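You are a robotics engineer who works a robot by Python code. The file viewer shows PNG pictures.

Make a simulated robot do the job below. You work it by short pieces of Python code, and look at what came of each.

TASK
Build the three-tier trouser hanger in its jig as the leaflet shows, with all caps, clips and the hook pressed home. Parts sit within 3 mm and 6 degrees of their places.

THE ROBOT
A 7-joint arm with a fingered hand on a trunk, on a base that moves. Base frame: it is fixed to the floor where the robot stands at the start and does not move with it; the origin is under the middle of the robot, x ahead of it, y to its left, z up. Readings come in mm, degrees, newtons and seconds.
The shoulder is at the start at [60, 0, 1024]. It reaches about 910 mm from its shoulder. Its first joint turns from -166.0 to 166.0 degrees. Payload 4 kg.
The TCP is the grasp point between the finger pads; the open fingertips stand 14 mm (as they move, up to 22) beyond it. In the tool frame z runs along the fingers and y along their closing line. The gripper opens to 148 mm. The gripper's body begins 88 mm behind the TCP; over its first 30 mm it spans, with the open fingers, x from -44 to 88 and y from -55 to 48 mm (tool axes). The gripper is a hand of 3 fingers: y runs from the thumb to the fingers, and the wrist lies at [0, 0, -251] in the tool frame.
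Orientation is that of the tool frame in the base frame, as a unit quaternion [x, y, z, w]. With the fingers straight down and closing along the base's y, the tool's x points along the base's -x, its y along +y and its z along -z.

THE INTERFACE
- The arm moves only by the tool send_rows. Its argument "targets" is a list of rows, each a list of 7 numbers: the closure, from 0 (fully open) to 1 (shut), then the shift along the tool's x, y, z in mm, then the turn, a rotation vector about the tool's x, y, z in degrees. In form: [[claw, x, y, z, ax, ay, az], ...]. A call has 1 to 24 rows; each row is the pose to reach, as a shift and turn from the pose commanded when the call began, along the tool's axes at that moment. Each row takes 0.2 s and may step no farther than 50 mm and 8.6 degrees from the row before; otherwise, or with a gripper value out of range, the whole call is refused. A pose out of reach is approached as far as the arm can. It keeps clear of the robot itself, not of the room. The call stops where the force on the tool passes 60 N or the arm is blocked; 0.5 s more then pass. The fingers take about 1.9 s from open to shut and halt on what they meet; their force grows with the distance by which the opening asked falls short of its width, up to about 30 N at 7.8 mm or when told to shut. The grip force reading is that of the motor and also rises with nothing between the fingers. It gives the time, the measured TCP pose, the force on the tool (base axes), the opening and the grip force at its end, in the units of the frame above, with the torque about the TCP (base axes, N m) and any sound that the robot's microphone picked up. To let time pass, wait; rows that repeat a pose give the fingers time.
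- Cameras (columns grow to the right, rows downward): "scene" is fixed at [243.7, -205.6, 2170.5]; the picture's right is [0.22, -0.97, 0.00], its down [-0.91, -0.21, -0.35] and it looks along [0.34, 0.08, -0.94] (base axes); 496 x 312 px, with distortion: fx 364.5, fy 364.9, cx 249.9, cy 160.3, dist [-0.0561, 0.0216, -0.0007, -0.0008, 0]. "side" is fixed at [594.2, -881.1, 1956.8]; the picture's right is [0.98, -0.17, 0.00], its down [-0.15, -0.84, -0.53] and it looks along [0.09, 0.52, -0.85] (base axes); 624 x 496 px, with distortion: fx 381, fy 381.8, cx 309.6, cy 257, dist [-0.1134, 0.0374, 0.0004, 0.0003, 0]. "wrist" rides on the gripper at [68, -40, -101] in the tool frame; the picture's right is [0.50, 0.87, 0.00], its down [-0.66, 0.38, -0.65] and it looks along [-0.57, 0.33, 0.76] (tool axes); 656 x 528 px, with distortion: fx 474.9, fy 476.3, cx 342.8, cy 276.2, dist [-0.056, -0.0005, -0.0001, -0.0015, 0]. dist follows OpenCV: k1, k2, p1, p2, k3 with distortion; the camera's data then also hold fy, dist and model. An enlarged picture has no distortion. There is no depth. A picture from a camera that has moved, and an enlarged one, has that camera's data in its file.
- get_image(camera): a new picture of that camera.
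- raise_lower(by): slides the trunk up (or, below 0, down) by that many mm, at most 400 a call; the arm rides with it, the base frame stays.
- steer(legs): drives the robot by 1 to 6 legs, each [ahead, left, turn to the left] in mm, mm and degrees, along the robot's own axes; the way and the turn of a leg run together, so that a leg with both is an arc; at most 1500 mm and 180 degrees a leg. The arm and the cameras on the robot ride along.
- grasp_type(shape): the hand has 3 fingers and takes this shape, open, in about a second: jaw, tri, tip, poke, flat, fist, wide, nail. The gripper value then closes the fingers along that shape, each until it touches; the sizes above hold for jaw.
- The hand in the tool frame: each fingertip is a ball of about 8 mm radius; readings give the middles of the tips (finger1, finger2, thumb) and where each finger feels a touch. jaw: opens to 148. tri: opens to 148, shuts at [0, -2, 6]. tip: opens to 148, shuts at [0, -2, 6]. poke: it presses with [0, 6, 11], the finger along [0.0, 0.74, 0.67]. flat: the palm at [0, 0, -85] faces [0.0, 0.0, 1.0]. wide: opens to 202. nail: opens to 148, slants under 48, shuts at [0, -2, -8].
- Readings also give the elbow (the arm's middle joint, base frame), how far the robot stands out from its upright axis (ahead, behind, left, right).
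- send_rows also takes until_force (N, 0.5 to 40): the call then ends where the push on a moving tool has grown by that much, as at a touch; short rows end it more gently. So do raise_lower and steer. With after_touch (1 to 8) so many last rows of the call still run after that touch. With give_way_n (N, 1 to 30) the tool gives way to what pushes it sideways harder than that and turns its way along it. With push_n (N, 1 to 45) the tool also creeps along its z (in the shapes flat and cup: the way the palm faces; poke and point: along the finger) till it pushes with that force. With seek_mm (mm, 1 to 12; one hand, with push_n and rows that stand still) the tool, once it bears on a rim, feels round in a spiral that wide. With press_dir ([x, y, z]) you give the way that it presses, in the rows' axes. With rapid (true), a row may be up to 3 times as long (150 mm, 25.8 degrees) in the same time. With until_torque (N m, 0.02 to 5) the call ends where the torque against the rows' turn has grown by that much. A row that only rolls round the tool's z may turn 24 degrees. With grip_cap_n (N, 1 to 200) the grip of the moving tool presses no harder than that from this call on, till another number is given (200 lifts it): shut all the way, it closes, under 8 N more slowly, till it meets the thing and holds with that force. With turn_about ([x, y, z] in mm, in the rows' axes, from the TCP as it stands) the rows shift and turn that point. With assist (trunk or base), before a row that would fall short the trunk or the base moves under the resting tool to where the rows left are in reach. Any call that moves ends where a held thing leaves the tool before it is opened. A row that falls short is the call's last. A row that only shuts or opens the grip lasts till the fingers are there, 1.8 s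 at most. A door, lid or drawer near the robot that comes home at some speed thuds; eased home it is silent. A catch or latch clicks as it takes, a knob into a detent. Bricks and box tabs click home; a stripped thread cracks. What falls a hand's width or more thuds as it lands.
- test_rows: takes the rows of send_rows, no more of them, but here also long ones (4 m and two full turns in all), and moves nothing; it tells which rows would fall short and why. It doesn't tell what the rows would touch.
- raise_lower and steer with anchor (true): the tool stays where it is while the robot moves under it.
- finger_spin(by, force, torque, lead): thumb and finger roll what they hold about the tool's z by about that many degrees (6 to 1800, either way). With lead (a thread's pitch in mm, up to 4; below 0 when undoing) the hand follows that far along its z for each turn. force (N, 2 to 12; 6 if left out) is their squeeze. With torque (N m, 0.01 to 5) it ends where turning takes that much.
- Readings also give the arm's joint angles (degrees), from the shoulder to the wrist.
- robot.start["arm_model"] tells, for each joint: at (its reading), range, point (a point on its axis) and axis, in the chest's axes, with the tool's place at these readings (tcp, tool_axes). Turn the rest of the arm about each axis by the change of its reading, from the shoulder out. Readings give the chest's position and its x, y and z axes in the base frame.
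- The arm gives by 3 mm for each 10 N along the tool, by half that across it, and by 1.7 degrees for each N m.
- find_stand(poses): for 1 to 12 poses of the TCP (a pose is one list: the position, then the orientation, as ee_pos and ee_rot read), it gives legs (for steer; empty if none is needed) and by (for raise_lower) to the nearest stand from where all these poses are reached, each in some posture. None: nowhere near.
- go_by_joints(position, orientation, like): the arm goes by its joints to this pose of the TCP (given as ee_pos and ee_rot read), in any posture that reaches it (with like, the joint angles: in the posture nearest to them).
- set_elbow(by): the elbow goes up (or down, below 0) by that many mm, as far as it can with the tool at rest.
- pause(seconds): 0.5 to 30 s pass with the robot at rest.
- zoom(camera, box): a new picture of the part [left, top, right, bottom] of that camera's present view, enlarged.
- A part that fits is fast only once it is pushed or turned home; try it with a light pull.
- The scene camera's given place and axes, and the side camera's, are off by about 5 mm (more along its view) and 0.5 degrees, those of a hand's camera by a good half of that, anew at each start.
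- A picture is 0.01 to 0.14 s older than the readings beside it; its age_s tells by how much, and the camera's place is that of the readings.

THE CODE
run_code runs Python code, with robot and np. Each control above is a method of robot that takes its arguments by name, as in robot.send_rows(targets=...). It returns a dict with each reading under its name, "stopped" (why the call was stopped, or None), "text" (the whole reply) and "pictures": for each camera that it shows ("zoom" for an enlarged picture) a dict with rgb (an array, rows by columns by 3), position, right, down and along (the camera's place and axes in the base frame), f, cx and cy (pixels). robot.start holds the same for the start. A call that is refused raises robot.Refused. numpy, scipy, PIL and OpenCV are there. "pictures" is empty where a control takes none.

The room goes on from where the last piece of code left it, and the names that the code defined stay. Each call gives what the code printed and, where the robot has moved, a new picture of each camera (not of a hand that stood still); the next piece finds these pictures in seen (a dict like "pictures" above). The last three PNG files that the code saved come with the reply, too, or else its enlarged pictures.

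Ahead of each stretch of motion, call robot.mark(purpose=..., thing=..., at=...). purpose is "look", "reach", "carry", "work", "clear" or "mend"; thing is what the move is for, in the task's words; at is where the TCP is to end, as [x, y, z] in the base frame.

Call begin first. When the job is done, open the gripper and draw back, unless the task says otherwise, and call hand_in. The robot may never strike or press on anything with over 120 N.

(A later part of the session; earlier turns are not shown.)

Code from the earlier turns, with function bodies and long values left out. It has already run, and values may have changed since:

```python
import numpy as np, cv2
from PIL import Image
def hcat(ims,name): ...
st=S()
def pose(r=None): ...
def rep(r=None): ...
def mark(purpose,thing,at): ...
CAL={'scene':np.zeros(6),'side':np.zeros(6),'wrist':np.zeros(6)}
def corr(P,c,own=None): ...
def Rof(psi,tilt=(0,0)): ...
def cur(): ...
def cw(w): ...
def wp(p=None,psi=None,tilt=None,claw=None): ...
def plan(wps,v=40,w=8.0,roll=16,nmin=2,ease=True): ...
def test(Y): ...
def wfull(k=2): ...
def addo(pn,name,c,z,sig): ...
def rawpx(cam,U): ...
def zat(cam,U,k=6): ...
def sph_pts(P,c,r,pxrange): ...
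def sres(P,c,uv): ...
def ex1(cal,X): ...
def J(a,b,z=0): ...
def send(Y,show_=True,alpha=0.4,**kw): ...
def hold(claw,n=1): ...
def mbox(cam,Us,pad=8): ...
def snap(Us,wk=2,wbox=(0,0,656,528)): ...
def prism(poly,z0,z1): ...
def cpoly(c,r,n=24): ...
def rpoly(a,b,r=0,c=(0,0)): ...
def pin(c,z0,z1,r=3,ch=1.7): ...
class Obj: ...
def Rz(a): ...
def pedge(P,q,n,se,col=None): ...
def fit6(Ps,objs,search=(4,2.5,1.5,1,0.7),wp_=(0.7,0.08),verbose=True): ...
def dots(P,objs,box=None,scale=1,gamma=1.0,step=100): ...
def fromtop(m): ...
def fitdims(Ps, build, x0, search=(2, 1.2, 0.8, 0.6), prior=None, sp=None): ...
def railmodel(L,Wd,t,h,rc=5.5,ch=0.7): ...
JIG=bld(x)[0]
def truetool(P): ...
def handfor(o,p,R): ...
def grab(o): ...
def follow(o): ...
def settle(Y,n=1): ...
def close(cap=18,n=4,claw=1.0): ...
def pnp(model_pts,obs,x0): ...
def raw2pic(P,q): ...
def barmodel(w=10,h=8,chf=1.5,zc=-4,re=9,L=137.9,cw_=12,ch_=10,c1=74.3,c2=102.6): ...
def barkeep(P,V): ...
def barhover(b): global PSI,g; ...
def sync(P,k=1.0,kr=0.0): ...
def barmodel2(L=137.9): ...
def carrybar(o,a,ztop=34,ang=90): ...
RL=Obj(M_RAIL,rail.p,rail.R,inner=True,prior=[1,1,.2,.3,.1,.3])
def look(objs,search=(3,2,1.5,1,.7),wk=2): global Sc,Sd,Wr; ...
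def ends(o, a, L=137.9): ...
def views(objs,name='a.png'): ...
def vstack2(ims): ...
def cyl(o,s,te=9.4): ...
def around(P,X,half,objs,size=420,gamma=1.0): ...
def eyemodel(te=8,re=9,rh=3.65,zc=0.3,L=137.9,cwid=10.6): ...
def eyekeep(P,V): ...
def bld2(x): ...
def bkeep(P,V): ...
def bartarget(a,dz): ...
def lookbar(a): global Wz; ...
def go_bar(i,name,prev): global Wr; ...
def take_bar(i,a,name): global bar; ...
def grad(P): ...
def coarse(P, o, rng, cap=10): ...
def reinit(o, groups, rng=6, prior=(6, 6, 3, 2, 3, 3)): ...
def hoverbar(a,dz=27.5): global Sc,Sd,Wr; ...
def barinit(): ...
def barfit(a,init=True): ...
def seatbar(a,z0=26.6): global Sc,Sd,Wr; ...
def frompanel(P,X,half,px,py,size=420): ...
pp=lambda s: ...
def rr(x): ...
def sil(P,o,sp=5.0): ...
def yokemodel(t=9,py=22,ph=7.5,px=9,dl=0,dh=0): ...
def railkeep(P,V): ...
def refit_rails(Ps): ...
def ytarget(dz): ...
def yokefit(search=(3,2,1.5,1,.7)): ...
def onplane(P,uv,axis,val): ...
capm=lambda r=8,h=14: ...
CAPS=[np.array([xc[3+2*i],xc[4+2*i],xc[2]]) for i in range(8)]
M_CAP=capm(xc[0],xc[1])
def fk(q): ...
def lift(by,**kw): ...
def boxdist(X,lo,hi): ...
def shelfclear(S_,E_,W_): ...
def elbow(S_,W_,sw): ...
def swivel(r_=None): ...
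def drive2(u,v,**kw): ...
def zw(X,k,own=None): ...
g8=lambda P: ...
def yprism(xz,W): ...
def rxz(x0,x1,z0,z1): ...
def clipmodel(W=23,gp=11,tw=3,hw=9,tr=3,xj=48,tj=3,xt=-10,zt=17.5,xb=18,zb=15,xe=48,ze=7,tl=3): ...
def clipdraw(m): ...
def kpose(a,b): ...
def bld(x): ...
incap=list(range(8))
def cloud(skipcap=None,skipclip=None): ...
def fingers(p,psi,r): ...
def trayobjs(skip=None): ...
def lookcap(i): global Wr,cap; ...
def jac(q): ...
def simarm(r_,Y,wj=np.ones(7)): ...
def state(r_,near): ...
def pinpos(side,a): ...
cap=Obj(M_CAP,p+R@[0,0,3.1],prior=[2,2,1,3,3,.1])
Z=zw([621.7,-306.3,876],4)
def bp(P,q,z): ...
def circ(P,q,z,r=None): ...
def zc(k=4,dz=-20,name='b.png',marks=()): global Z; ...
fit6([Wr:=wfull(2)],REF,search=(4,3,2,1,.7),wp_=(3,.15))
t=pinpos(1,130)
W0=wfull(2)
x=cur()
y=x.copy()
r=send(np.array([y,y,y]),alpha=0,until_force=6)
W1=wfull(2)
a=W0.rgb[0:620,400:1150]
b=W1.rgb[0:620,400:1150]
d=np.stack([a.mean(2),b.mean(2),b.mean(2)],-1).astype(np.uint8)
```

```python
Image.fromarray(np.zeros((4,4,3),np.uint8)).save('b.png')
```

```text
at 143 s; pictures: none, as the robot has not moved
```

```python
from scipy.spatial import cKDTree
def capclear(i,psi,r,off=(0,0)):
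    Q=cloud(skipcap=i); p=np.r_[CAPS[i][:2]+off,841.0]; F_=fingers(p,psi,r)
    return cKDTree(Q).query(F_)[0].min()-8.5
for i in (1,0,3):
    print(i,[(psi,round(capclear(i,psi,23),1),round(capclear(i,psi,27),1)) for psi in range(-210,-119,15)])
x=cur(); c=CAPS[1]
wO=30
Y=plan([wp(x[:3]+[0,0,-1.5],None,None,cw(wO))],nmin=2)
Y1=Y.copy()
sv=st.cmd,st.claw; st.cmd=(Y[-1][:3],Rof(Y[-1][3],Y[-1][4:6])); st.claw=Y[-1][6]
Y2=plan([wp(x[:3]+[0,0,22],None,[0,0]),wp([x[0]+25,x[1]+55,913]),wp([c[0]-28,c[1]-55,900]),wp([c[0]-2,c[1],862],-165)],v=45)
st.cmd,st.claw=sv
print(len(Y1),len(Y2)); S_=simarm(st.r,np.vstack([Y1,Y2])); print(S_[-1],min(s[2] for s in S_),min(s[1] for s in S_))
test(Y2)
```

```text
1 [(-210, np.float64(-2.4), np.float64(-4.9)), (-195, np.float64(-0.8), np.float64(-2.6)), (-180, np.float64(-1.2), np.float64(-3.6)), (-165, np.float64(3.8), np.float64(1.9)), (-150, np.float64(1.8), np.float64(1.9)), (-135, np.float64(-4.8), np.float64(-5.1)), (-120, np.float64(-6.0), np.float64(-7.2))]
0 [(-210, np.float64(-3.3), np.float64(-5.9)), (-195, np.float64(-2.8), np.float64(-4.6)), (-180, np.float64(-4.3), np.float64(-6.9)), (-165, np.float64(-1.1), np.float64(-2.6)), (-150, np.float64(5.6), np.float64(4.3)), (-135, np.float64(1.4), np.float64(-1.1)), (-120, np.float64(-1.8), np.float64(-4.3))]
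3 [(-210, np.float64(10.5), np.float64(8.1)), (-195, np.float64(6.6), np.float64(4.0)), (-180, np.float64(5.1), np.float64(2.3)), (-165, np.float64(5.9), np.float64(3.7)), (-150, np.float64(-2.0), np.float64(-3.7)), (-135, np.float64(-6.8), np.float64(-7.9)), (-120, np.float64(-4.7), np.float64(-5.7))]
3 24
(array([-59.65,  86.82, -81.25,  69.52,  83.92,  82.94,  65.71]), np.float64(80.96188807049708), np.float64(156.94938290262735)) 81.4679629735383 77.20261963627892
every row is in reach
fingertips at the last pose, as now bent (base frame): [[819.0, 635.0, 860.0], [797.0, 622.0, 859.0], [800.0, 643.0, 860.0]]
at 143 s; pictures: scene, wrist, side
```

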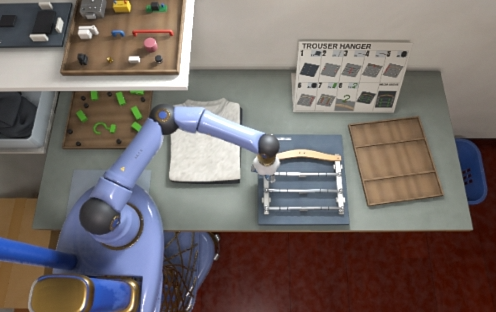

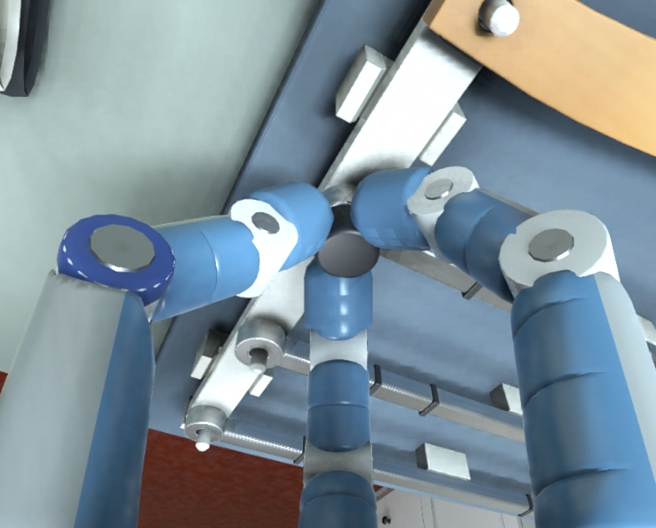

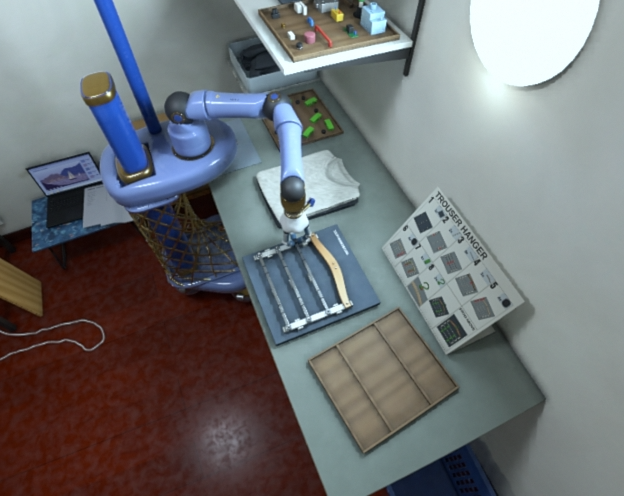

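```python
def release(dz=-1.5,w=30,n=2):
    x=cur(); y=x.copy(); y[2]+=dz; y[6]=cw(w); return np.array([y]*n)
def after(Y,wps,**kw):
    sv=st.cmd,st.claw,st.psi; st.cmd=(Y[-1][:3].copy(),Rof(Y[-1][3],Y[-1][4:6])); st.claw=Y[-1][6]; st.psi=Y[-1][3]
    try: return plan(wps,**kw)
    finally: st.cmd,st.claw,st.psi=sv
def chk(Y):
    S_=simarm(st.r,Y); q=np.array([s[0] for s in S_]); print('rows',len(Y),'end q',S_[-1][0],'j7 range',q[:,6].min(),q[:,6].max(),'min clear',min(s[2] for s in S_),'min swivel',min(s[1] for s in S_))
x=cur(); c=CAPS[0]
Y1=release(); Y0=after(Y1,[wp(x[:3]+[0,0,20],None,[0,0])],ease=False,v=12)
mark('clear','first cap',x[:3]+[0,0,20])
Yr=after(Y1,[wp(x[:3]+[0,0,20],None,[0,0]),wp([x[0]+25,x[1]+55,913]),wp([c[0]-28,c[1]-55,900]),wp([c[0]-1,c[1],863],-150)],v=47)
chk(Yr)
r=send(Y1,alpha=0,show_=False)
mark('reach','second cap',[c[0],c[1],841])
r=send(settle(Yr,1) if len(Yr)<24 else Yr)
lookcap(0); print(truetool(Wr)[0], cap.p)
```

```text
rows 24 end q [-51.24  87.95 -81.01  52.01  82.82  84.2   59.72] j7 range -17.6846423702837 77.7021896370485 min clear 82.38692406834866 min swivel 77.24586947744379
t 149.2 pos [960.67 456.98 864.5 ] yaw/lean [-149.63   -0.3     0.42] F [ 0.58  0.28 -0.3 ] Tq [-0.01  0.    0.02] w 29.4 g 0.2 stop None
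   tips [[20.4, 11.1, 5.9], [-19.7, 10.6, 5.8], [0.4, -23.3, 5.9]] elbow [ 638.76  429.99 1145.1 ] q [-51.9, 87.8, -81.2, 53.8, 83.3, 84.5, 58.3] chest [ 343.21  185.18 1137.5 ]
    {"joints allow a turn about the tool's z of": [110.0, -230.0]}
   reading-aim [-4.04 -2.95  1.5 ] [0.42 0.3  0.37]
obj [965.74 460.51 837.66] rpy [0. 0. 0.] +- [0.2  0.21 0.29 0.1  0.1  0.1 ]
wrist own [ 2.03  0.45 -0.78] [-0.01  0.01  0.03]
inliers [('wrist', 37, 30), ('wrist', 32, 23), ('wrist', 27, 15), ('wrist', 21, 10), ('wrist', 0, 0), ('wrist', 0, 0), ('wrist', 19, 7), ('wrist', 47, 35), ('wrist', 49, 48), ('wrist', 0, 0), ('wrist', 40, 39), ('wrist', 0, 0), ('wrist', 36, 33)]
[964.04 457.18 864.4 ] [965.74 460.51 837.66]
at 149 s; pictures: scene, wrist, side, a.png
```

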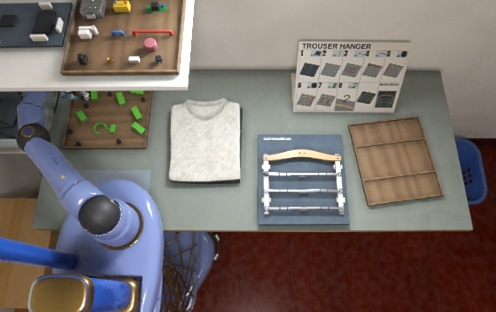

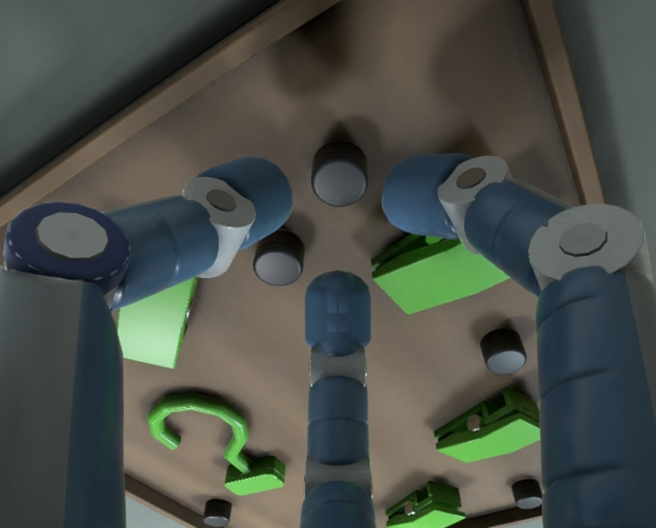

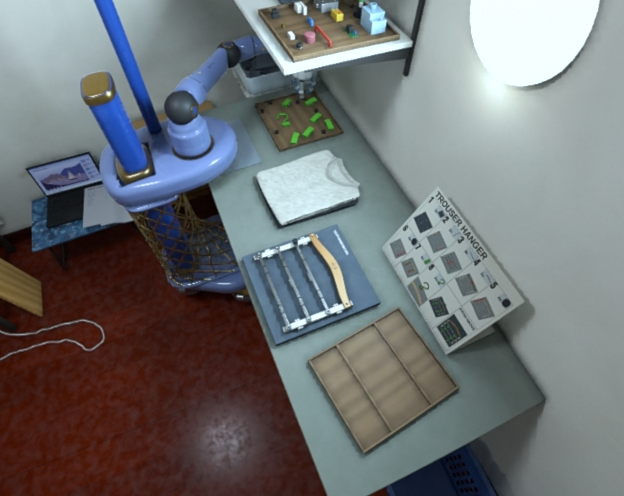

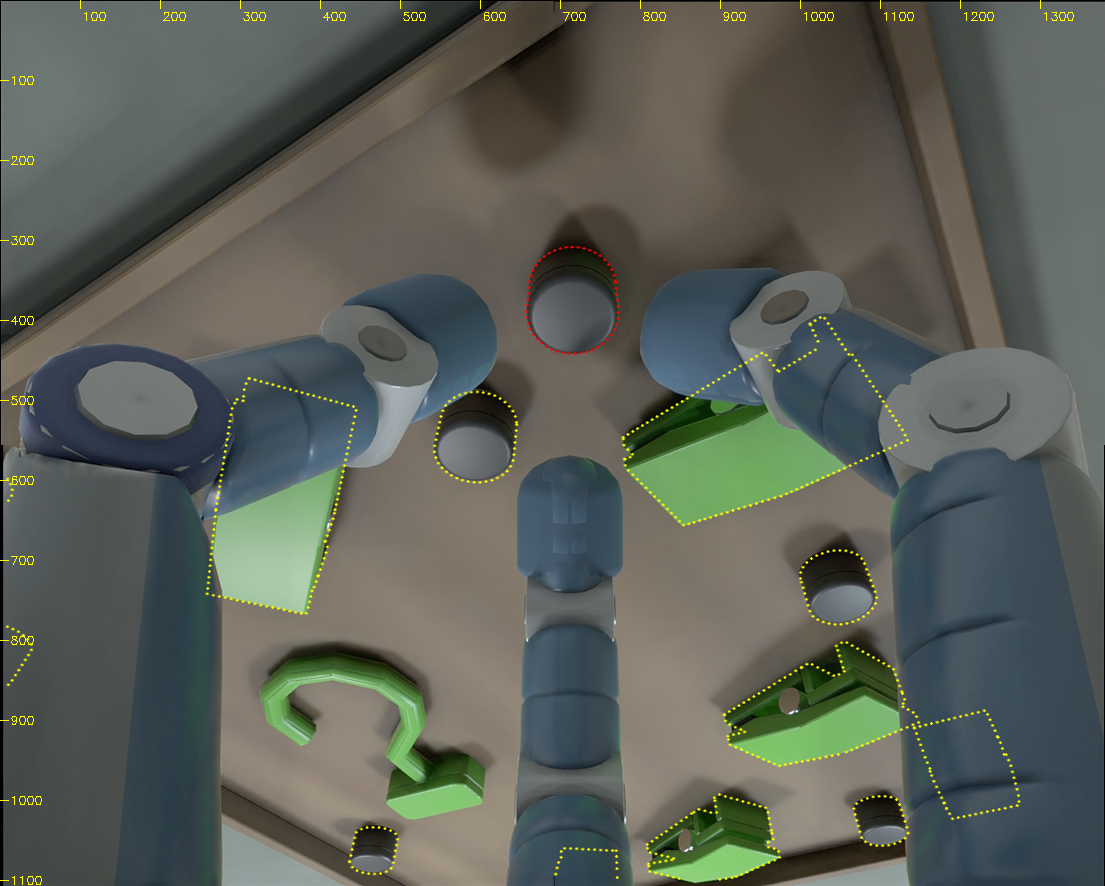

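```python
def downgrip(d,i,cap_=12):
    x=cur(); p=x[:3]+np.array(d,float)
    Y=plan([wp([p[0],p[1],x[2]-9]),wp(p)],v=9)
    r=send(Y,alpha=0,until_force=4)
    if r['stopped'] and pose()[0][2]>844: return False
    close(cap_); incap.remove(i); return True
ok=downgrip([1.6,1.3,-22.7],0); zc()
```

```text
t 150.5 pos [962.56 459.94 841.6 ] yaw/lean [-149.78   -0.3     0.42] F [-0.68  0.15  1.1 ] Tq [-0.04 -0.03  0.01] w 29.4 g 0.1 stop None
   tips [[20.4, 11.1, 5.9], [-19.7, 10.6, 5.8], [0.4, -23.3, 5.9]] elbow [ 642.4   423.84 1133.7 ] q [-51.1, 89.6, -79.6, 51.8, 83.6, 82.3, 59.4] chest [ 343.21  185.18 1137.5 ]
    {'touch': [[15.4, 14.3, 14.7], None, None], "joints allow a turn about the tool's z of": [110.0, -230.0]}
   reading-aim [-2.13 -0.11  0.7 ] [0.3  0.21 0.12]
t 152.1 pos [963.   460.04 841.9 ] yaw/lean [-149.78   -0.3     0.42] F [0.66 0.67 0.  ] Tq [ 0.01 -0.01 -0.01] w 13.2 g 11.8 stop None
   tips [[11.5, 7.2, 5.9], [-12.5, 6.7, 5.0], [0.0, -13.6, 5.2]] elbow [ 642.4   423.84 1133.7 ] q [-51.0, 89.6, -79.6, 51.7, 83.6, 82.4, 59.5] chest [ 343.21  185.18 1137.5 ]
    {'mean force': [0.09, 0.14, 0.55], 'touch': [[7.4, 3.7, 6.9], [-8.5, 4.7, 5.7], [-0.4, -9.2, 6.0]], "joints allow a turn about the tool's z of": [110.0, -230.0]}
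at 152 s; pictures: scene, wrist, side, b.png
```

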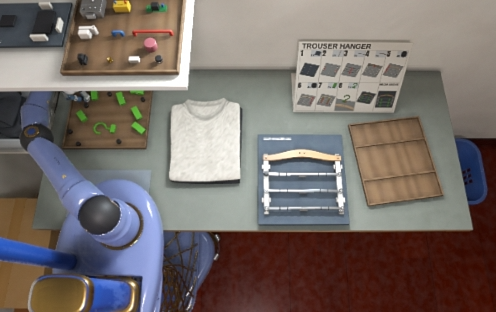

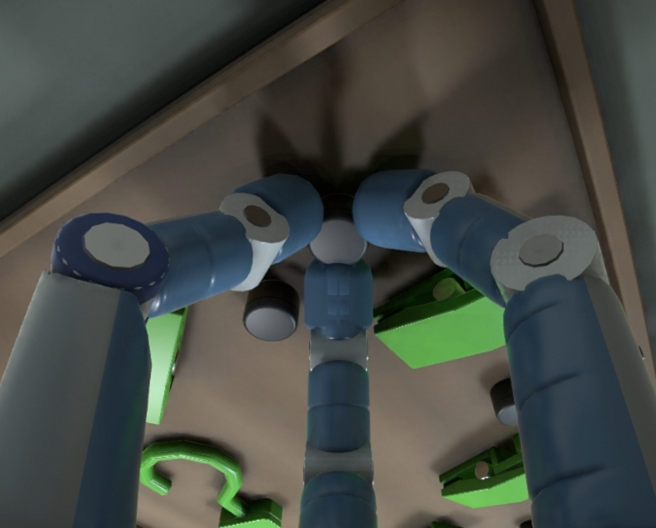

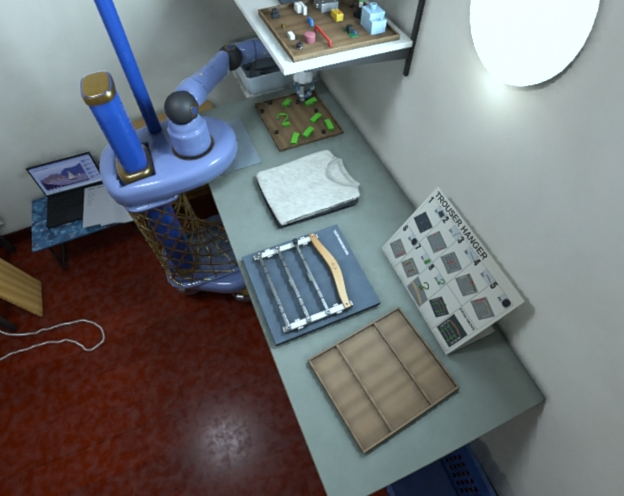

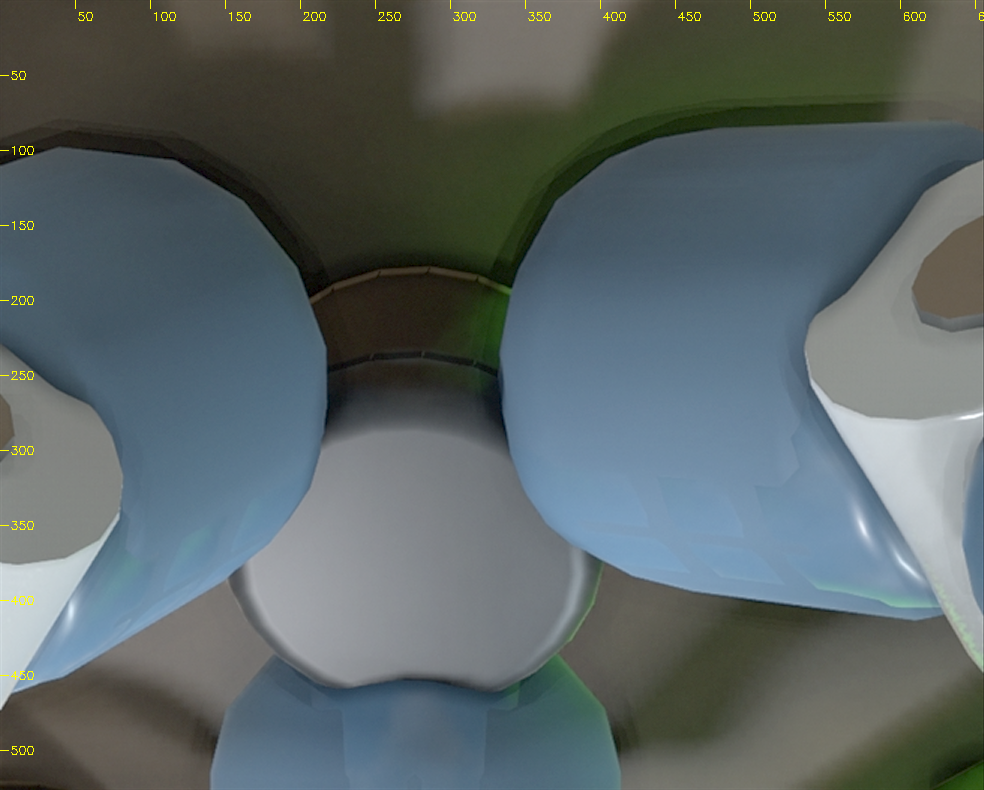

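```python
def carrycap(t,psi,name,off=(0,0,0),v=47):
    x=cur(); e=np.array([t[0],t[1],891.5])+off; d=e[:2]-x[:2]; L=np.linalg.norm(d); d/=L
    Y=plan([wp(x[:3]+[0,0,24]),wp([*(x[:2]+d*45),900]),wp([*(e[:2]-d*45),912]),wp(e,psi,[0,0])],v=v)
    chk(Y); mark('carry',name,[t[0],t[1],880]); return send(settle(Y,2))
t=pinpos(1,65)
r=carrycap(t,-180,'second cap',(1.8,-2.5,0)); zc()
```

```text
rows 24 end q [ 29.01  81.33 -81.67  90.24  81.28  81.74 -28.01] j7 range -57.410486413457946 57.79758217947119 min clear 69.11818219405973 min swivel 75.03107415683586
t 157.3 pos [ 555.82 -307.83  890.6 ] yaw/lean [179.7    0.13   0.1 ] F [-1.13  0.46 -0.3 ] Tq [-0.01 -0.01  0.03] w 13.1 g 12.5 stop None
   tips [[12.3, 6.0, 5.7], [-13.4, 7.1, 4.6], [0.0, -13.6, 5.2]] elbow [ 674.21  -10.38 1183.5 ] q [29.3, 81.2, -81.4, 90.3, 81.0, 81.7, -28.0] chest [ 343.1   184.69 1137.8 ]
    {'touch': [[7.9, 4.4, 5.8], [-8.3, 3.6, 4.1], [0.3, -7.7, 5.1]], "joints allow a turn about the tool's z of": [200.0, -230.0]}
   reading-aim [-2.64  0.71 -0.9 ] [ 0.1  -0.13 -0.3 ]
t 157.8 pos [ 555.94 -307.75  890.8 ] yaw/lean [179.82   0.13   0.1 ] F [ 0.18 -0.55 -0.4 ] Tq [ 0.01 -0.   -0.01] w 13.1 g 12.3 stop None
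   tips [[12.3, 6.0, 5.7], [-13.4, 7.1, 4.6], [0.0, -13.6, 5.2]] elbow [ 676.8    -8.91 1181.5 ] q [29.2, 81.1, -81.4, 90.3, 81.1, 81.6, -28.2] chest [ 343.14  184.88 1137.8 ]
    {'mean force': [-0.19, -0.32, -0.34], 'touch': [[8.0, 4.3, 5.7], [-8.6, 3.5, 5.1], [0.7, -7.4, 6.0]], "joints allow a turn about the tool's z of": [200.0, -230.0]}
   reading-aim [-2.52  0.79 -0.7 ] [ 0.1  -0.13 -0.18]
at 158 s; pictures: scene, wrist, side, b.png
```

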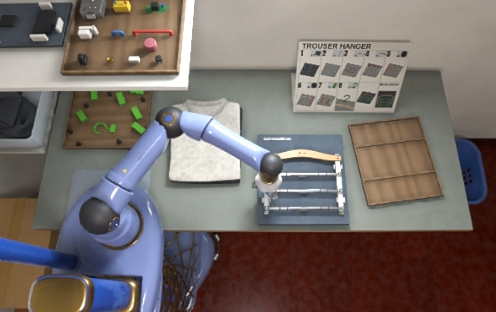

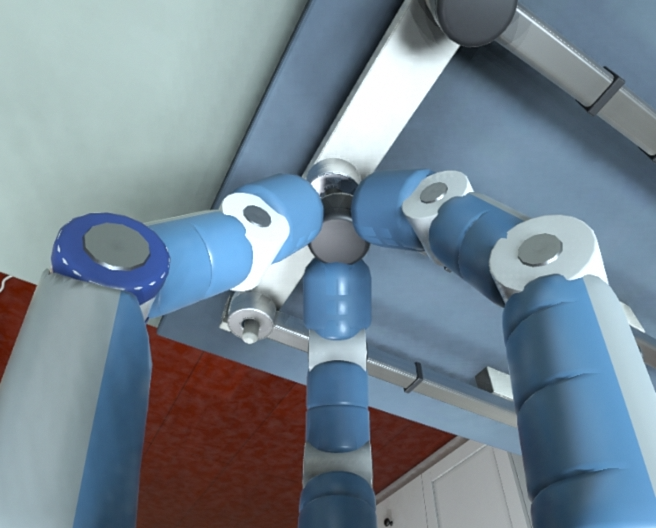

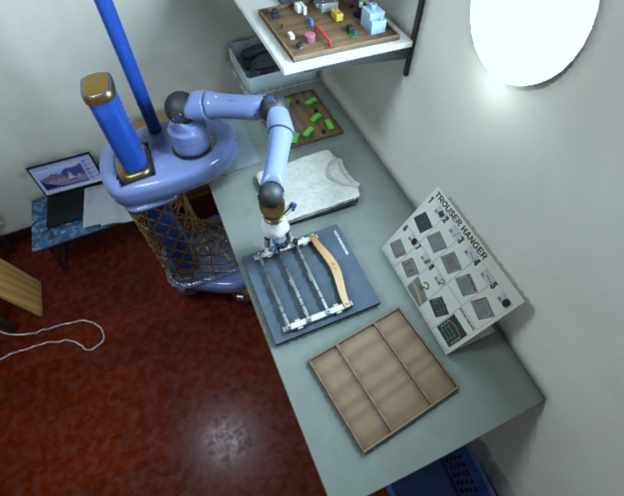

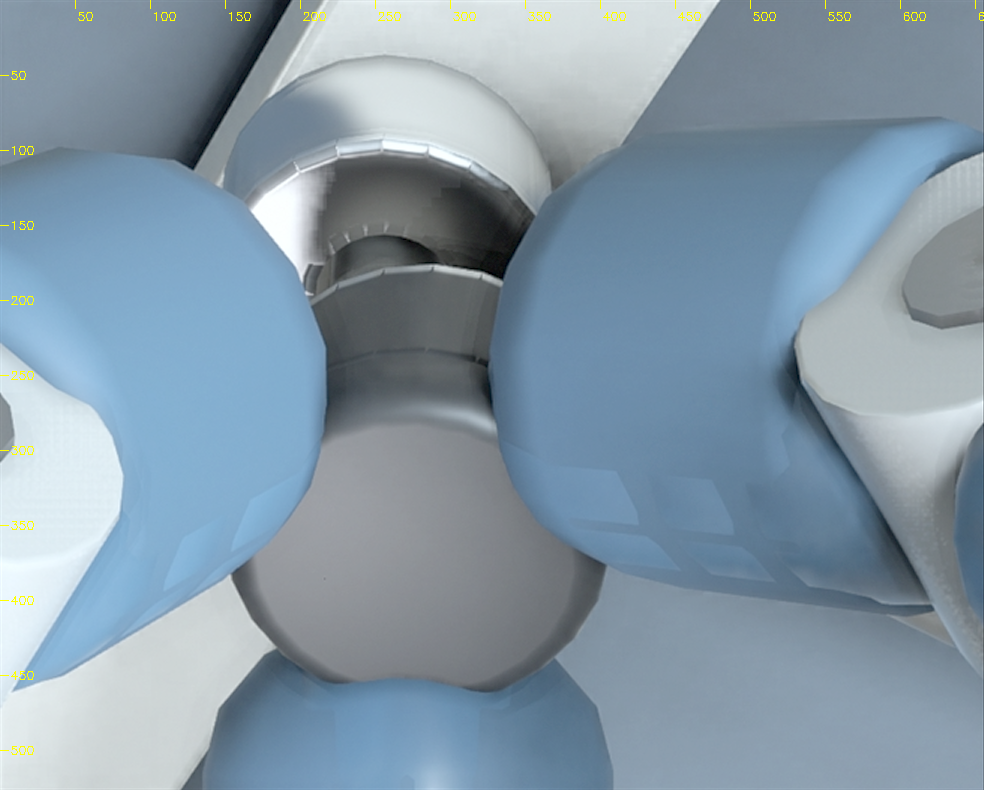

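```python
def offs(rp,cp,zb=15.3,rr=9,zr=864.6):
    pt,Rt=truetool(Z); a=circ(Z,rp,zr,rr); b=circ(Z,cp,pt[2]-zb,8.75); print('tool',pt,'ring',a,'cap',b,'shift',a[0]-b[0]); return a[0]-b[0]
d=offs([(168,135),(195,110),(224,96),(256,91),(287,95),(318,107),(345,127)],[(208,196),(226,187),(257,178),(291,175),(324,182)])
print(circ(Z,[(213,182),(222,170),(238,160),(256,157),(272,160),(288,171)],864.8,3.72), circ(Z,[(155,383),(164,405),(180,428),(200,447),(403,378),(396,404),(381,428),(358,447)],truetool(Z)[0][2]-3.5))
```

```text
tool [ 556.79 -308.45  891.45] ring (array([ 554.97, -307.65]), np.float64(0.16)) cap (array([ 555.78, -309.06]), np.float64(0.05)) shift [-0.81  1.41]
(array([ 554.62, -307.42]), np.float64(0.12)) (array([ 555.82, -308.86,    8.55]), np.float64(0.08))
at 158 s; pictures: none, as the robot has not moved
```

```python
def presscap(d,name,push=20,grip=22,seek=3):
    global Z0,Z1
    x=cur(); mark('work',name,[x[0]+d[0],x[1]+d[1],877])
    y=x.copy(); y[:3]+=[d[0],d[1],-1.5]
    r=send(np.array([y]),alpha=0,grip_cap_n=grip,show_=False)
    r=send(hold(1.0,3),push_n=push,seek_mm=seek,show_=False); rep()
    p,R=pose(); Z0=zw(p+R@[0,2,20],3)
    if 'snap' not in str(r.get('heard')): zc(); return False
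    return pull()
def pull(dz=4.0):
    global Z1
    y=cur(); y[2]+=dz; r=send(np.array([y,y]),alpha=0,until_force=6)
    p,R=pose(); Z1=zw(p+R@[0,2,20],3)
    g=lambda P:(255*(P.rgb/255.)**.6).astype(np.uint8)
    a,b=g(Z0),g(Z1); dd=np.stack([a.mean(2),b.mean(2),b.mean(2)],-1).astype(np.uint8)
    Image.fromarray(np.hstack([b,dd])).save('b.png'); return True
presscap([-0.6,1.6],'second cap')
```

```text
time: 162.2
ee_pos: [608.9, -175.6, 876.0]
ee_rot: [0.994, 0.111, 0.001, -0.007]
ft_force: [-0.9, 1.0, 4.2]
mean force: [0.0, 0.74, 6.87]
wrist_torque: [0.02, 0.0, -0.04]
width: 14.1
grasp_force: 21.3
shape: jaw
fingertips: [[10.9, 6.3, 5.5], [-12.3, 6.7, 5.2], [0.3, -12.1, 4.7]]
touch: [[7.8, 4.4, 
t 162.2 pos [ 555.4  -305.17  876.  ] yaw/lean [-179.95    0.2     0.78] F [-0.66  1.17  4.2 ] Tq [ 0.02 -0.   -0.04] w 14.1 g 21.3 stop stopped in row 3: it sank and bears again, or is held from two sides; the commanded pose is now the measured one
   tips [[10.9, 6.3, 5.5], [-12.3, 6.7, 5.2], [0.3, -12.1, 4.7]] elbow [ 675.48  -13.84 1179.5 ] q [29.7, 81.3, -79.5, 90.1, 81.0, 80.4, -28.3] chest [ 343.03  185.32 1137.5 ]
    {'mean force': [0.0, 0.74, 6.87], 'touch': [[7.8, 4.4, 3.0], [-8.0, 5.5, 4.5], [-0.9, -7.7, 4.6]], "joints allow a turn about the tool's z of": [200.0, -230.0], 'the tool went since the first touch': [0.6, 1.0, -9.3], 'heard': 'snap', 'stopped in row 3': 'it sank and bears again, or is held from two sides; the commanded pose is now the measured one'}
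t 162.8 pos [ 557.02 -304.82  878.4 ] yaw/lean [179.93   0.23   1.01] F [-0.05  0.22 -1.3 ] Tq [ 0.06 -0.   -0.05] w 14.0 g 22.1 stop None
   tips [[10.5, 5.9, 6.7], [-12.3, 6.7, 5.2], [0.3, -12.1, 4.7]] elbow [ 674.59   -8.72 1183.6 ] q [29.6, 81.2, -79.5, 90.3, 80.9, 80.5, -28.3] chest [ 343.24  184.86 1137.6 ]
    {'touch': [[8.1, 4.7, 3.3], [-7.8, 4.9, 3.5], [-1.1, -8.0, 4.9]], "joints allow a turn about the tool's z of": [200.0, -230.0]}
   reading-aim [ 1.62  0.35 -1.6 ] [ 0.23 -0.02 -0.11]
at 163 s; pictures: scene, wrist, side, b.png
```

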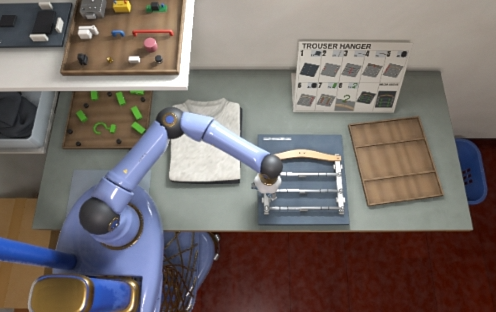

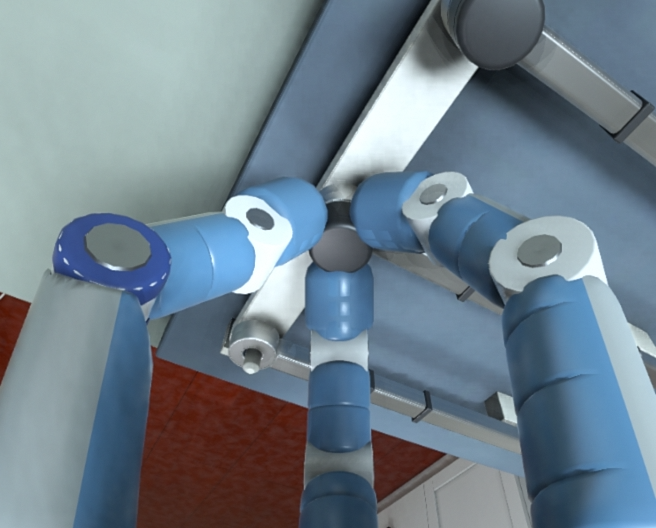

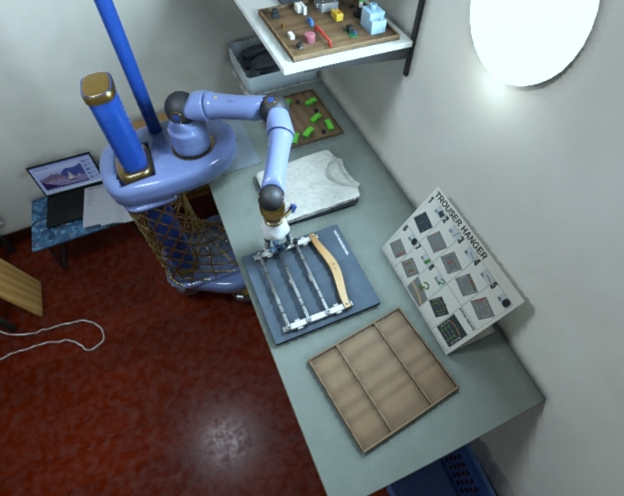

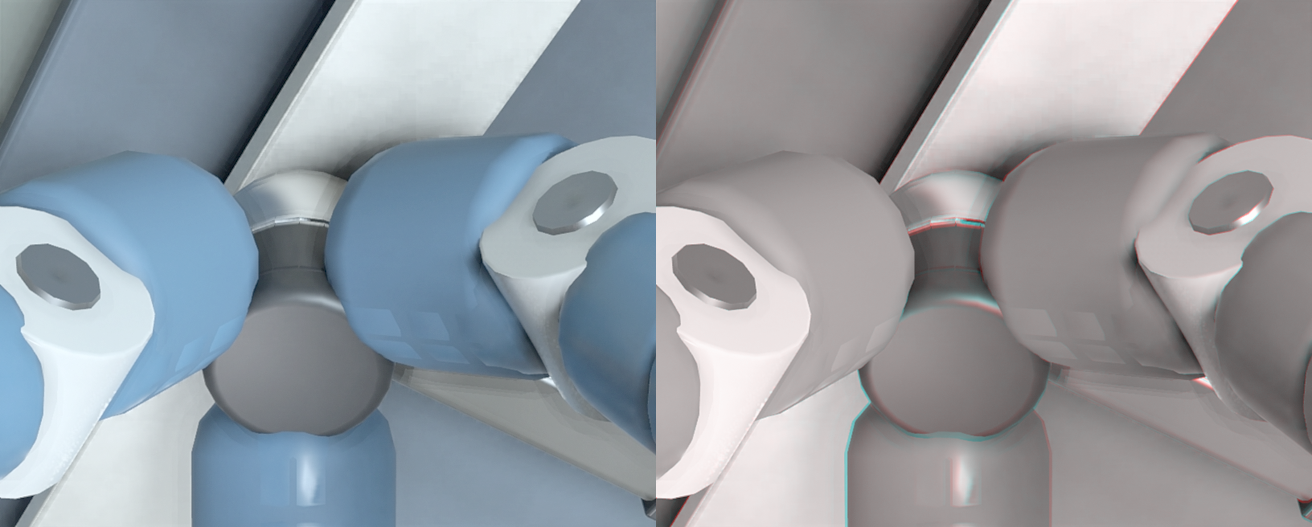

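```python
print([(psi,round(capclear(1,psi,23),1)) for psi in range(-210,-119,10)])
def tocap(i,psi,prev,name,off=(0,0),w=30,v=47):
    x=cur(); c=CAPS[i]; e=np.array([c[0]+off[0],c[1]+off[1],863.]); d=e[:2]-x[:2]; d/=np.linalg.norm(d)
    Y1=release(w=w)
    Yr=after(Y1,[wp(x[:3]+[0,0,20],None,[0,0]),wp([*(x[:2]+d*60),913]),wp([*(e[:2]-d*60),900]),wp(e,psi)],v=v); chk(Yr)
    mark('clear',prev,x[:3]+[0,0,20]); send(Y1,alpha=0,show_=False)
    mark('reach',name,[c[0],c[1],841]); r=send(settle(Yr,1) if len(Yr)!=24 else Yr)
    lookcap(i); p=truetool(Wr)[0]; print('tool',p,'cap',cap.p,'cap-tool',cap.p-p,'tool-aim',p-e); return r
psi1=max(range(-200,-139,5),key=lambda s:capclear(1,s,23)); print(psi1)
r=tocap(1,psi1,'second cap','third cap',off=(0.5,1))
```

```text
[(-210, np.float64(-2.4)), (-200, np.float64(1.0)), (-190, np.float64(-2.1)), (-180, np.float64(-1.2)), (-170, np.float64(1.8)), (-160, np.float64(6.1)), (-150, np.float64(1.8)), (-140, np.float64(-2.7)), (-130, np.float64(-6.3)), (-120, np.float64(-6.0))]
-160
rows 24 end q [-59.01  86.43 -80.27  68.35  83.04  82.31  61.41] j7 range -28.796349238003238 71.2382903789698 min clear 69.7765838184107 min swivel 75.48052232549314
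t 169.4 pos [931.08 441.2  865.8 ] yaw/lean [-160.07    0.11    0.12] F [-0.62  0.45  0.  ] Tq [ 0.01 -0.    0.01] w 29.7 g 0.0 stop None
   tips [[20.2, 10.5, 6.0], [-20.4, 12.2, 6.4], [0.8, -22.8, 6.1]] elbow [ 608.2   454.51 1156.3 ] q [-58.8, 85.5, -79.6, 68.5, 82.0, 82.0, 61.3] chest [ 343.9   184.61 1134.9 ]
    {"joints allow a turn about the tool's z of": [110.0, -290.0]}
   reading-aim [ 0.84 -1.21  2.8 ] [ 0.12 -0.11 -0.07]
obj [928.3  441.88 837.67] rpy [ 0.  0. -0.] +- [0.39 0.27 0.3  0.1  0.1  0.1 ]
wrist own [ 0.36  0.35 -1.01] [-0.07  0.04  0.04]
inliers [('wrist', 23, 17), ('wrist', 1, 1), ('wrist', 0, 0), ('wrist', 5, 5), ('wrist', 2, 0), ('wrist', 3, 2), ('wrist', 47, 46), ('wrist', 5, 4), ('wrist', 13, 11), ('wrist', 4, 0), ('wrist', 1, 1)]
tool [932.49 441.08 864.96] cap [928.3  441.88 837.67] cap-tool [ -4.19   0.8  -27.29] tool-aim [ 2.25 -1.33  1.96]
at 169 s; pictures: scene, wrist, side, a.png
```

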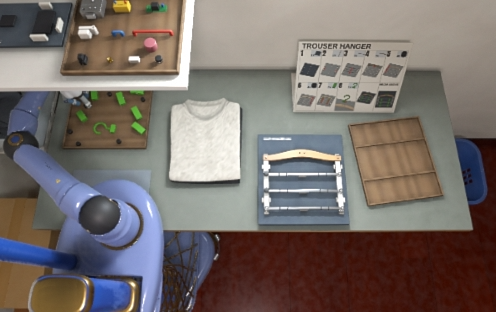

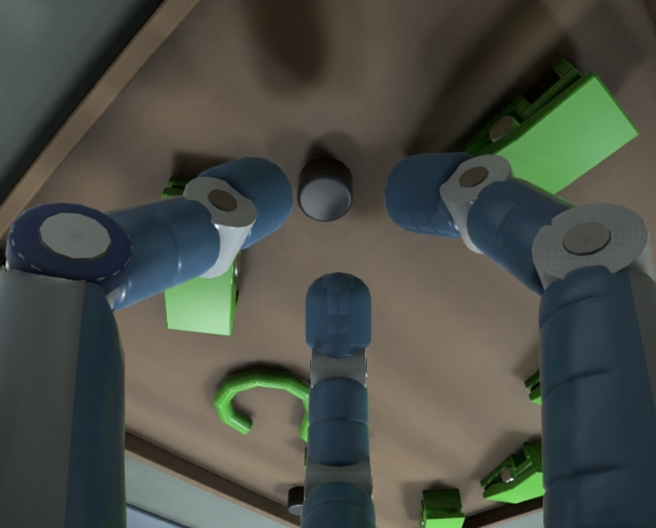

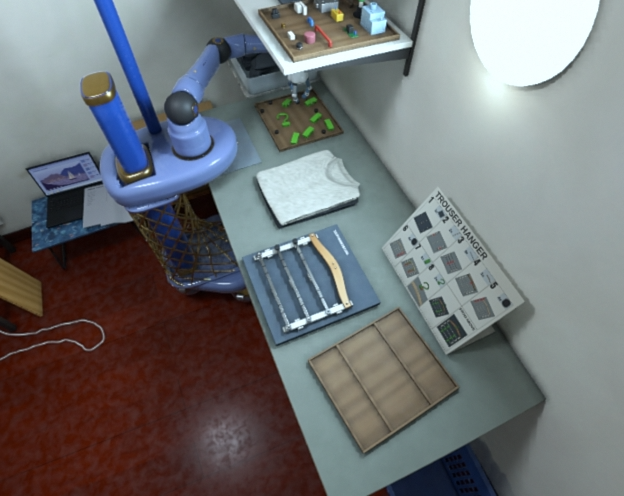

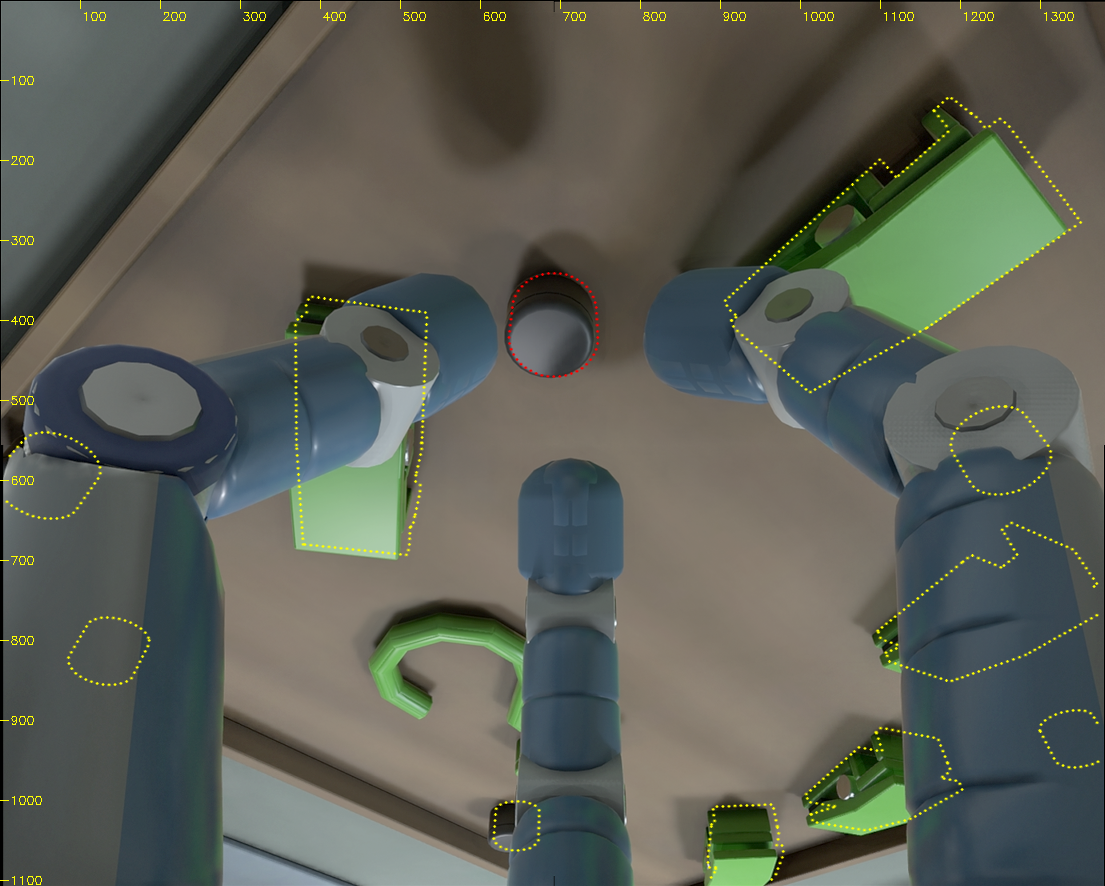

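```python
def lookcap(i,new=True):
    global Wr,cap
    if new: Wr=wfull(2)
    O=trayobjs(); fit6([Wr],O,search=(5,4,3,2,1,.7),wp_=(3,.1),verbose=False); own=Wr.own.copy()
    cap=Obj(M_CAP,CAPS[i].copy(),prior=[3,3,.3,.1,.1,.1]); O=trayobjs(i); fit6([Wr],[cap],search=(0.7,),wp_=(2,.1),verbose=False) if False else None
    corr(Wr,CAL['wrist'],own); Wr.cam='w'; fit6([Wr],[cap],search=(2,1.5,1,.7),verbose=False); Wr.cam='wrist'
    Image.fromarray(dots(Wr,[cap]+O,None,.6,.7)).save('a.png')
lookcap(1,False); p=truetool(Wr)[0]; print(p,cap.p,cap.p-p,cur())
```

```text
[934.59 440.43 864.02] [930.   442.1  837.64] [ -4.59   1.67 -26.38] [ 930.57  441.93  864.12 -160.02    0.03   -0.03    0.8 ]
at 169 s; pictures: a.png
```

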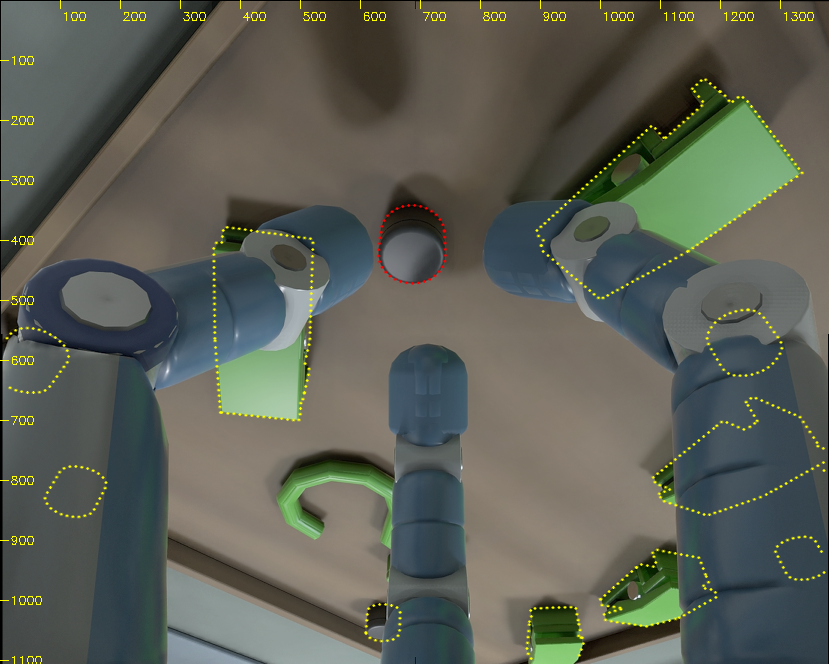

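```python
ok=downgrip([-4.6,0.8,-22.6],1)
if ok and 11<st.r['width']<16:
    br=cur()[:3]-pose()[0]; print('belief-reading',br)
    t=pinpos(1,0); r=carrycap(t,-180,'third cap',(br[0]-0.5,br[1]-0.9,br[2]+0.8)); zc()
```

```text
t 170.7 pos [926.24 443.42 841.8 ] yaw/lean [-160.07    0.11    0.01] F [-0.06 -0.7   0.  ] Tq [-0.02 -0.03  0.  ] w 29.7 g 0.2 stop None
   tips [[20.2, 10.5, 6.0], [-20.4, 12.2, 6.4], [0.8, -22.8, 6.1]] elbow [ 606.07  458.68 1141.7 ] q [-59.5, 87.7, -79.1, 69.0, 83.9, 80.6, 61.3] chest [ 343.53  184.8  1134.5 ]
    {"joints allow a turn about the tool's z of": [110.0, -230.0]}
   reading-aim [0.27 0.69 0.28] [-0.03 -0.08 -0.05]
t 172.5 pos [926.22 443.32 841.8 ] yaw/lean [-160.07    0.11    0.01] F [0.28 0.35 0.5 ] Tq [ 0.    0.01 -0.04] w 14.2 g 11.7 stop None
   tips [[12.7, 7.2, 4.9], [-12.9, 8.1, 5.1], [0.7, -11.9, 4.7]] elbow [ 606.07  458.68 1141.7 ] q [-59.5, 87.7, -79.1, 69.1, 83.9, 80.6, 61.3] chest [ 343.53  184.8  1134.5 ]
    {'mean force': [0.25, -0.02, 0.13], 'touch': [[6.3, 5.3, 5.9], [-9.1, 4.8, 5.1], [0.1, -6.6, 5.3]], "joints allow a turn about the tool's z of": [110.0, -230.0]}
belief-reading [-0.25 -0.59 -0.28]
rows 24 end q [ 34.31  78.95 -80.58  95.    79.65  79.84 -37.51] j7 range -57.37223929213653 59.88156462248514 min clear 56.499755496199214 min swivel 72.7108032418338
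t 177.7 pos [ 490.1  -306.55  890.5 ] yaw/lean [179.82   0.01   0.11] F [-0.64 -0.57 -0.4 ] Tq [ 0.02 -0.01  0.  ] w 13.3 g 12.0 stop None
   tips [[12.7, 7.2, 4.9], [-13.6, 7.5, 4.7], [0.7, -11.9, 4.7]] elbow [ 657.4   -34.06 1192.3 ] q [34.4, 79.6, -80.6, 95.0, 80.3, 79.9, -37.5] chest [ 343.51  184.7  1137.5 ]
    {'touch': [[7.8, 4.9, 6.2], [-8.7, 4.4, 4.5], [0.6, -6.7, 5.2]], "joints allow a turn about the tool's z of": [210.0, -220.0]}
   reading-aim [-0.81  0.76 -1.52] [ 0.11 -0.01 -0.18]
t 178.1 pos [ 490.46 -306.32  890.6 ] yaw/lean [179.93  -0.13  -0.1 ] F [-0.21 -0.47 -0.4 ] Tq [ 0.   -0.03 -0.02] w 13.3 g 11.1 stop None
   tips [[12.7, 7.2, 4.9], [-13.6, 7.5, 4.7], [0.7, -11.9, 4.7]] elbow [ 658.16  -31.57 1194.6 ] q [34.3, 79.6, -80.6, 95.2, 80.4, 79.7, -37.7] chest [ 343.53  184.8  1137.5 ]
    {'mean force': [-0.16, 0.13, 0.0], 'touch': [[7.6, 4.7, 5.0], [-9.0, 6.2, 5.3], [-0.2, -7.4, 4.7]], "joints allow a turn about the tool's z of": [210.0, -220.0]}
   reading-aim [-0.45  0.99 -1.42] [-0.1   0.13 -0.07]
at 178 s; pictures: scene, wrist, side, b.png
```

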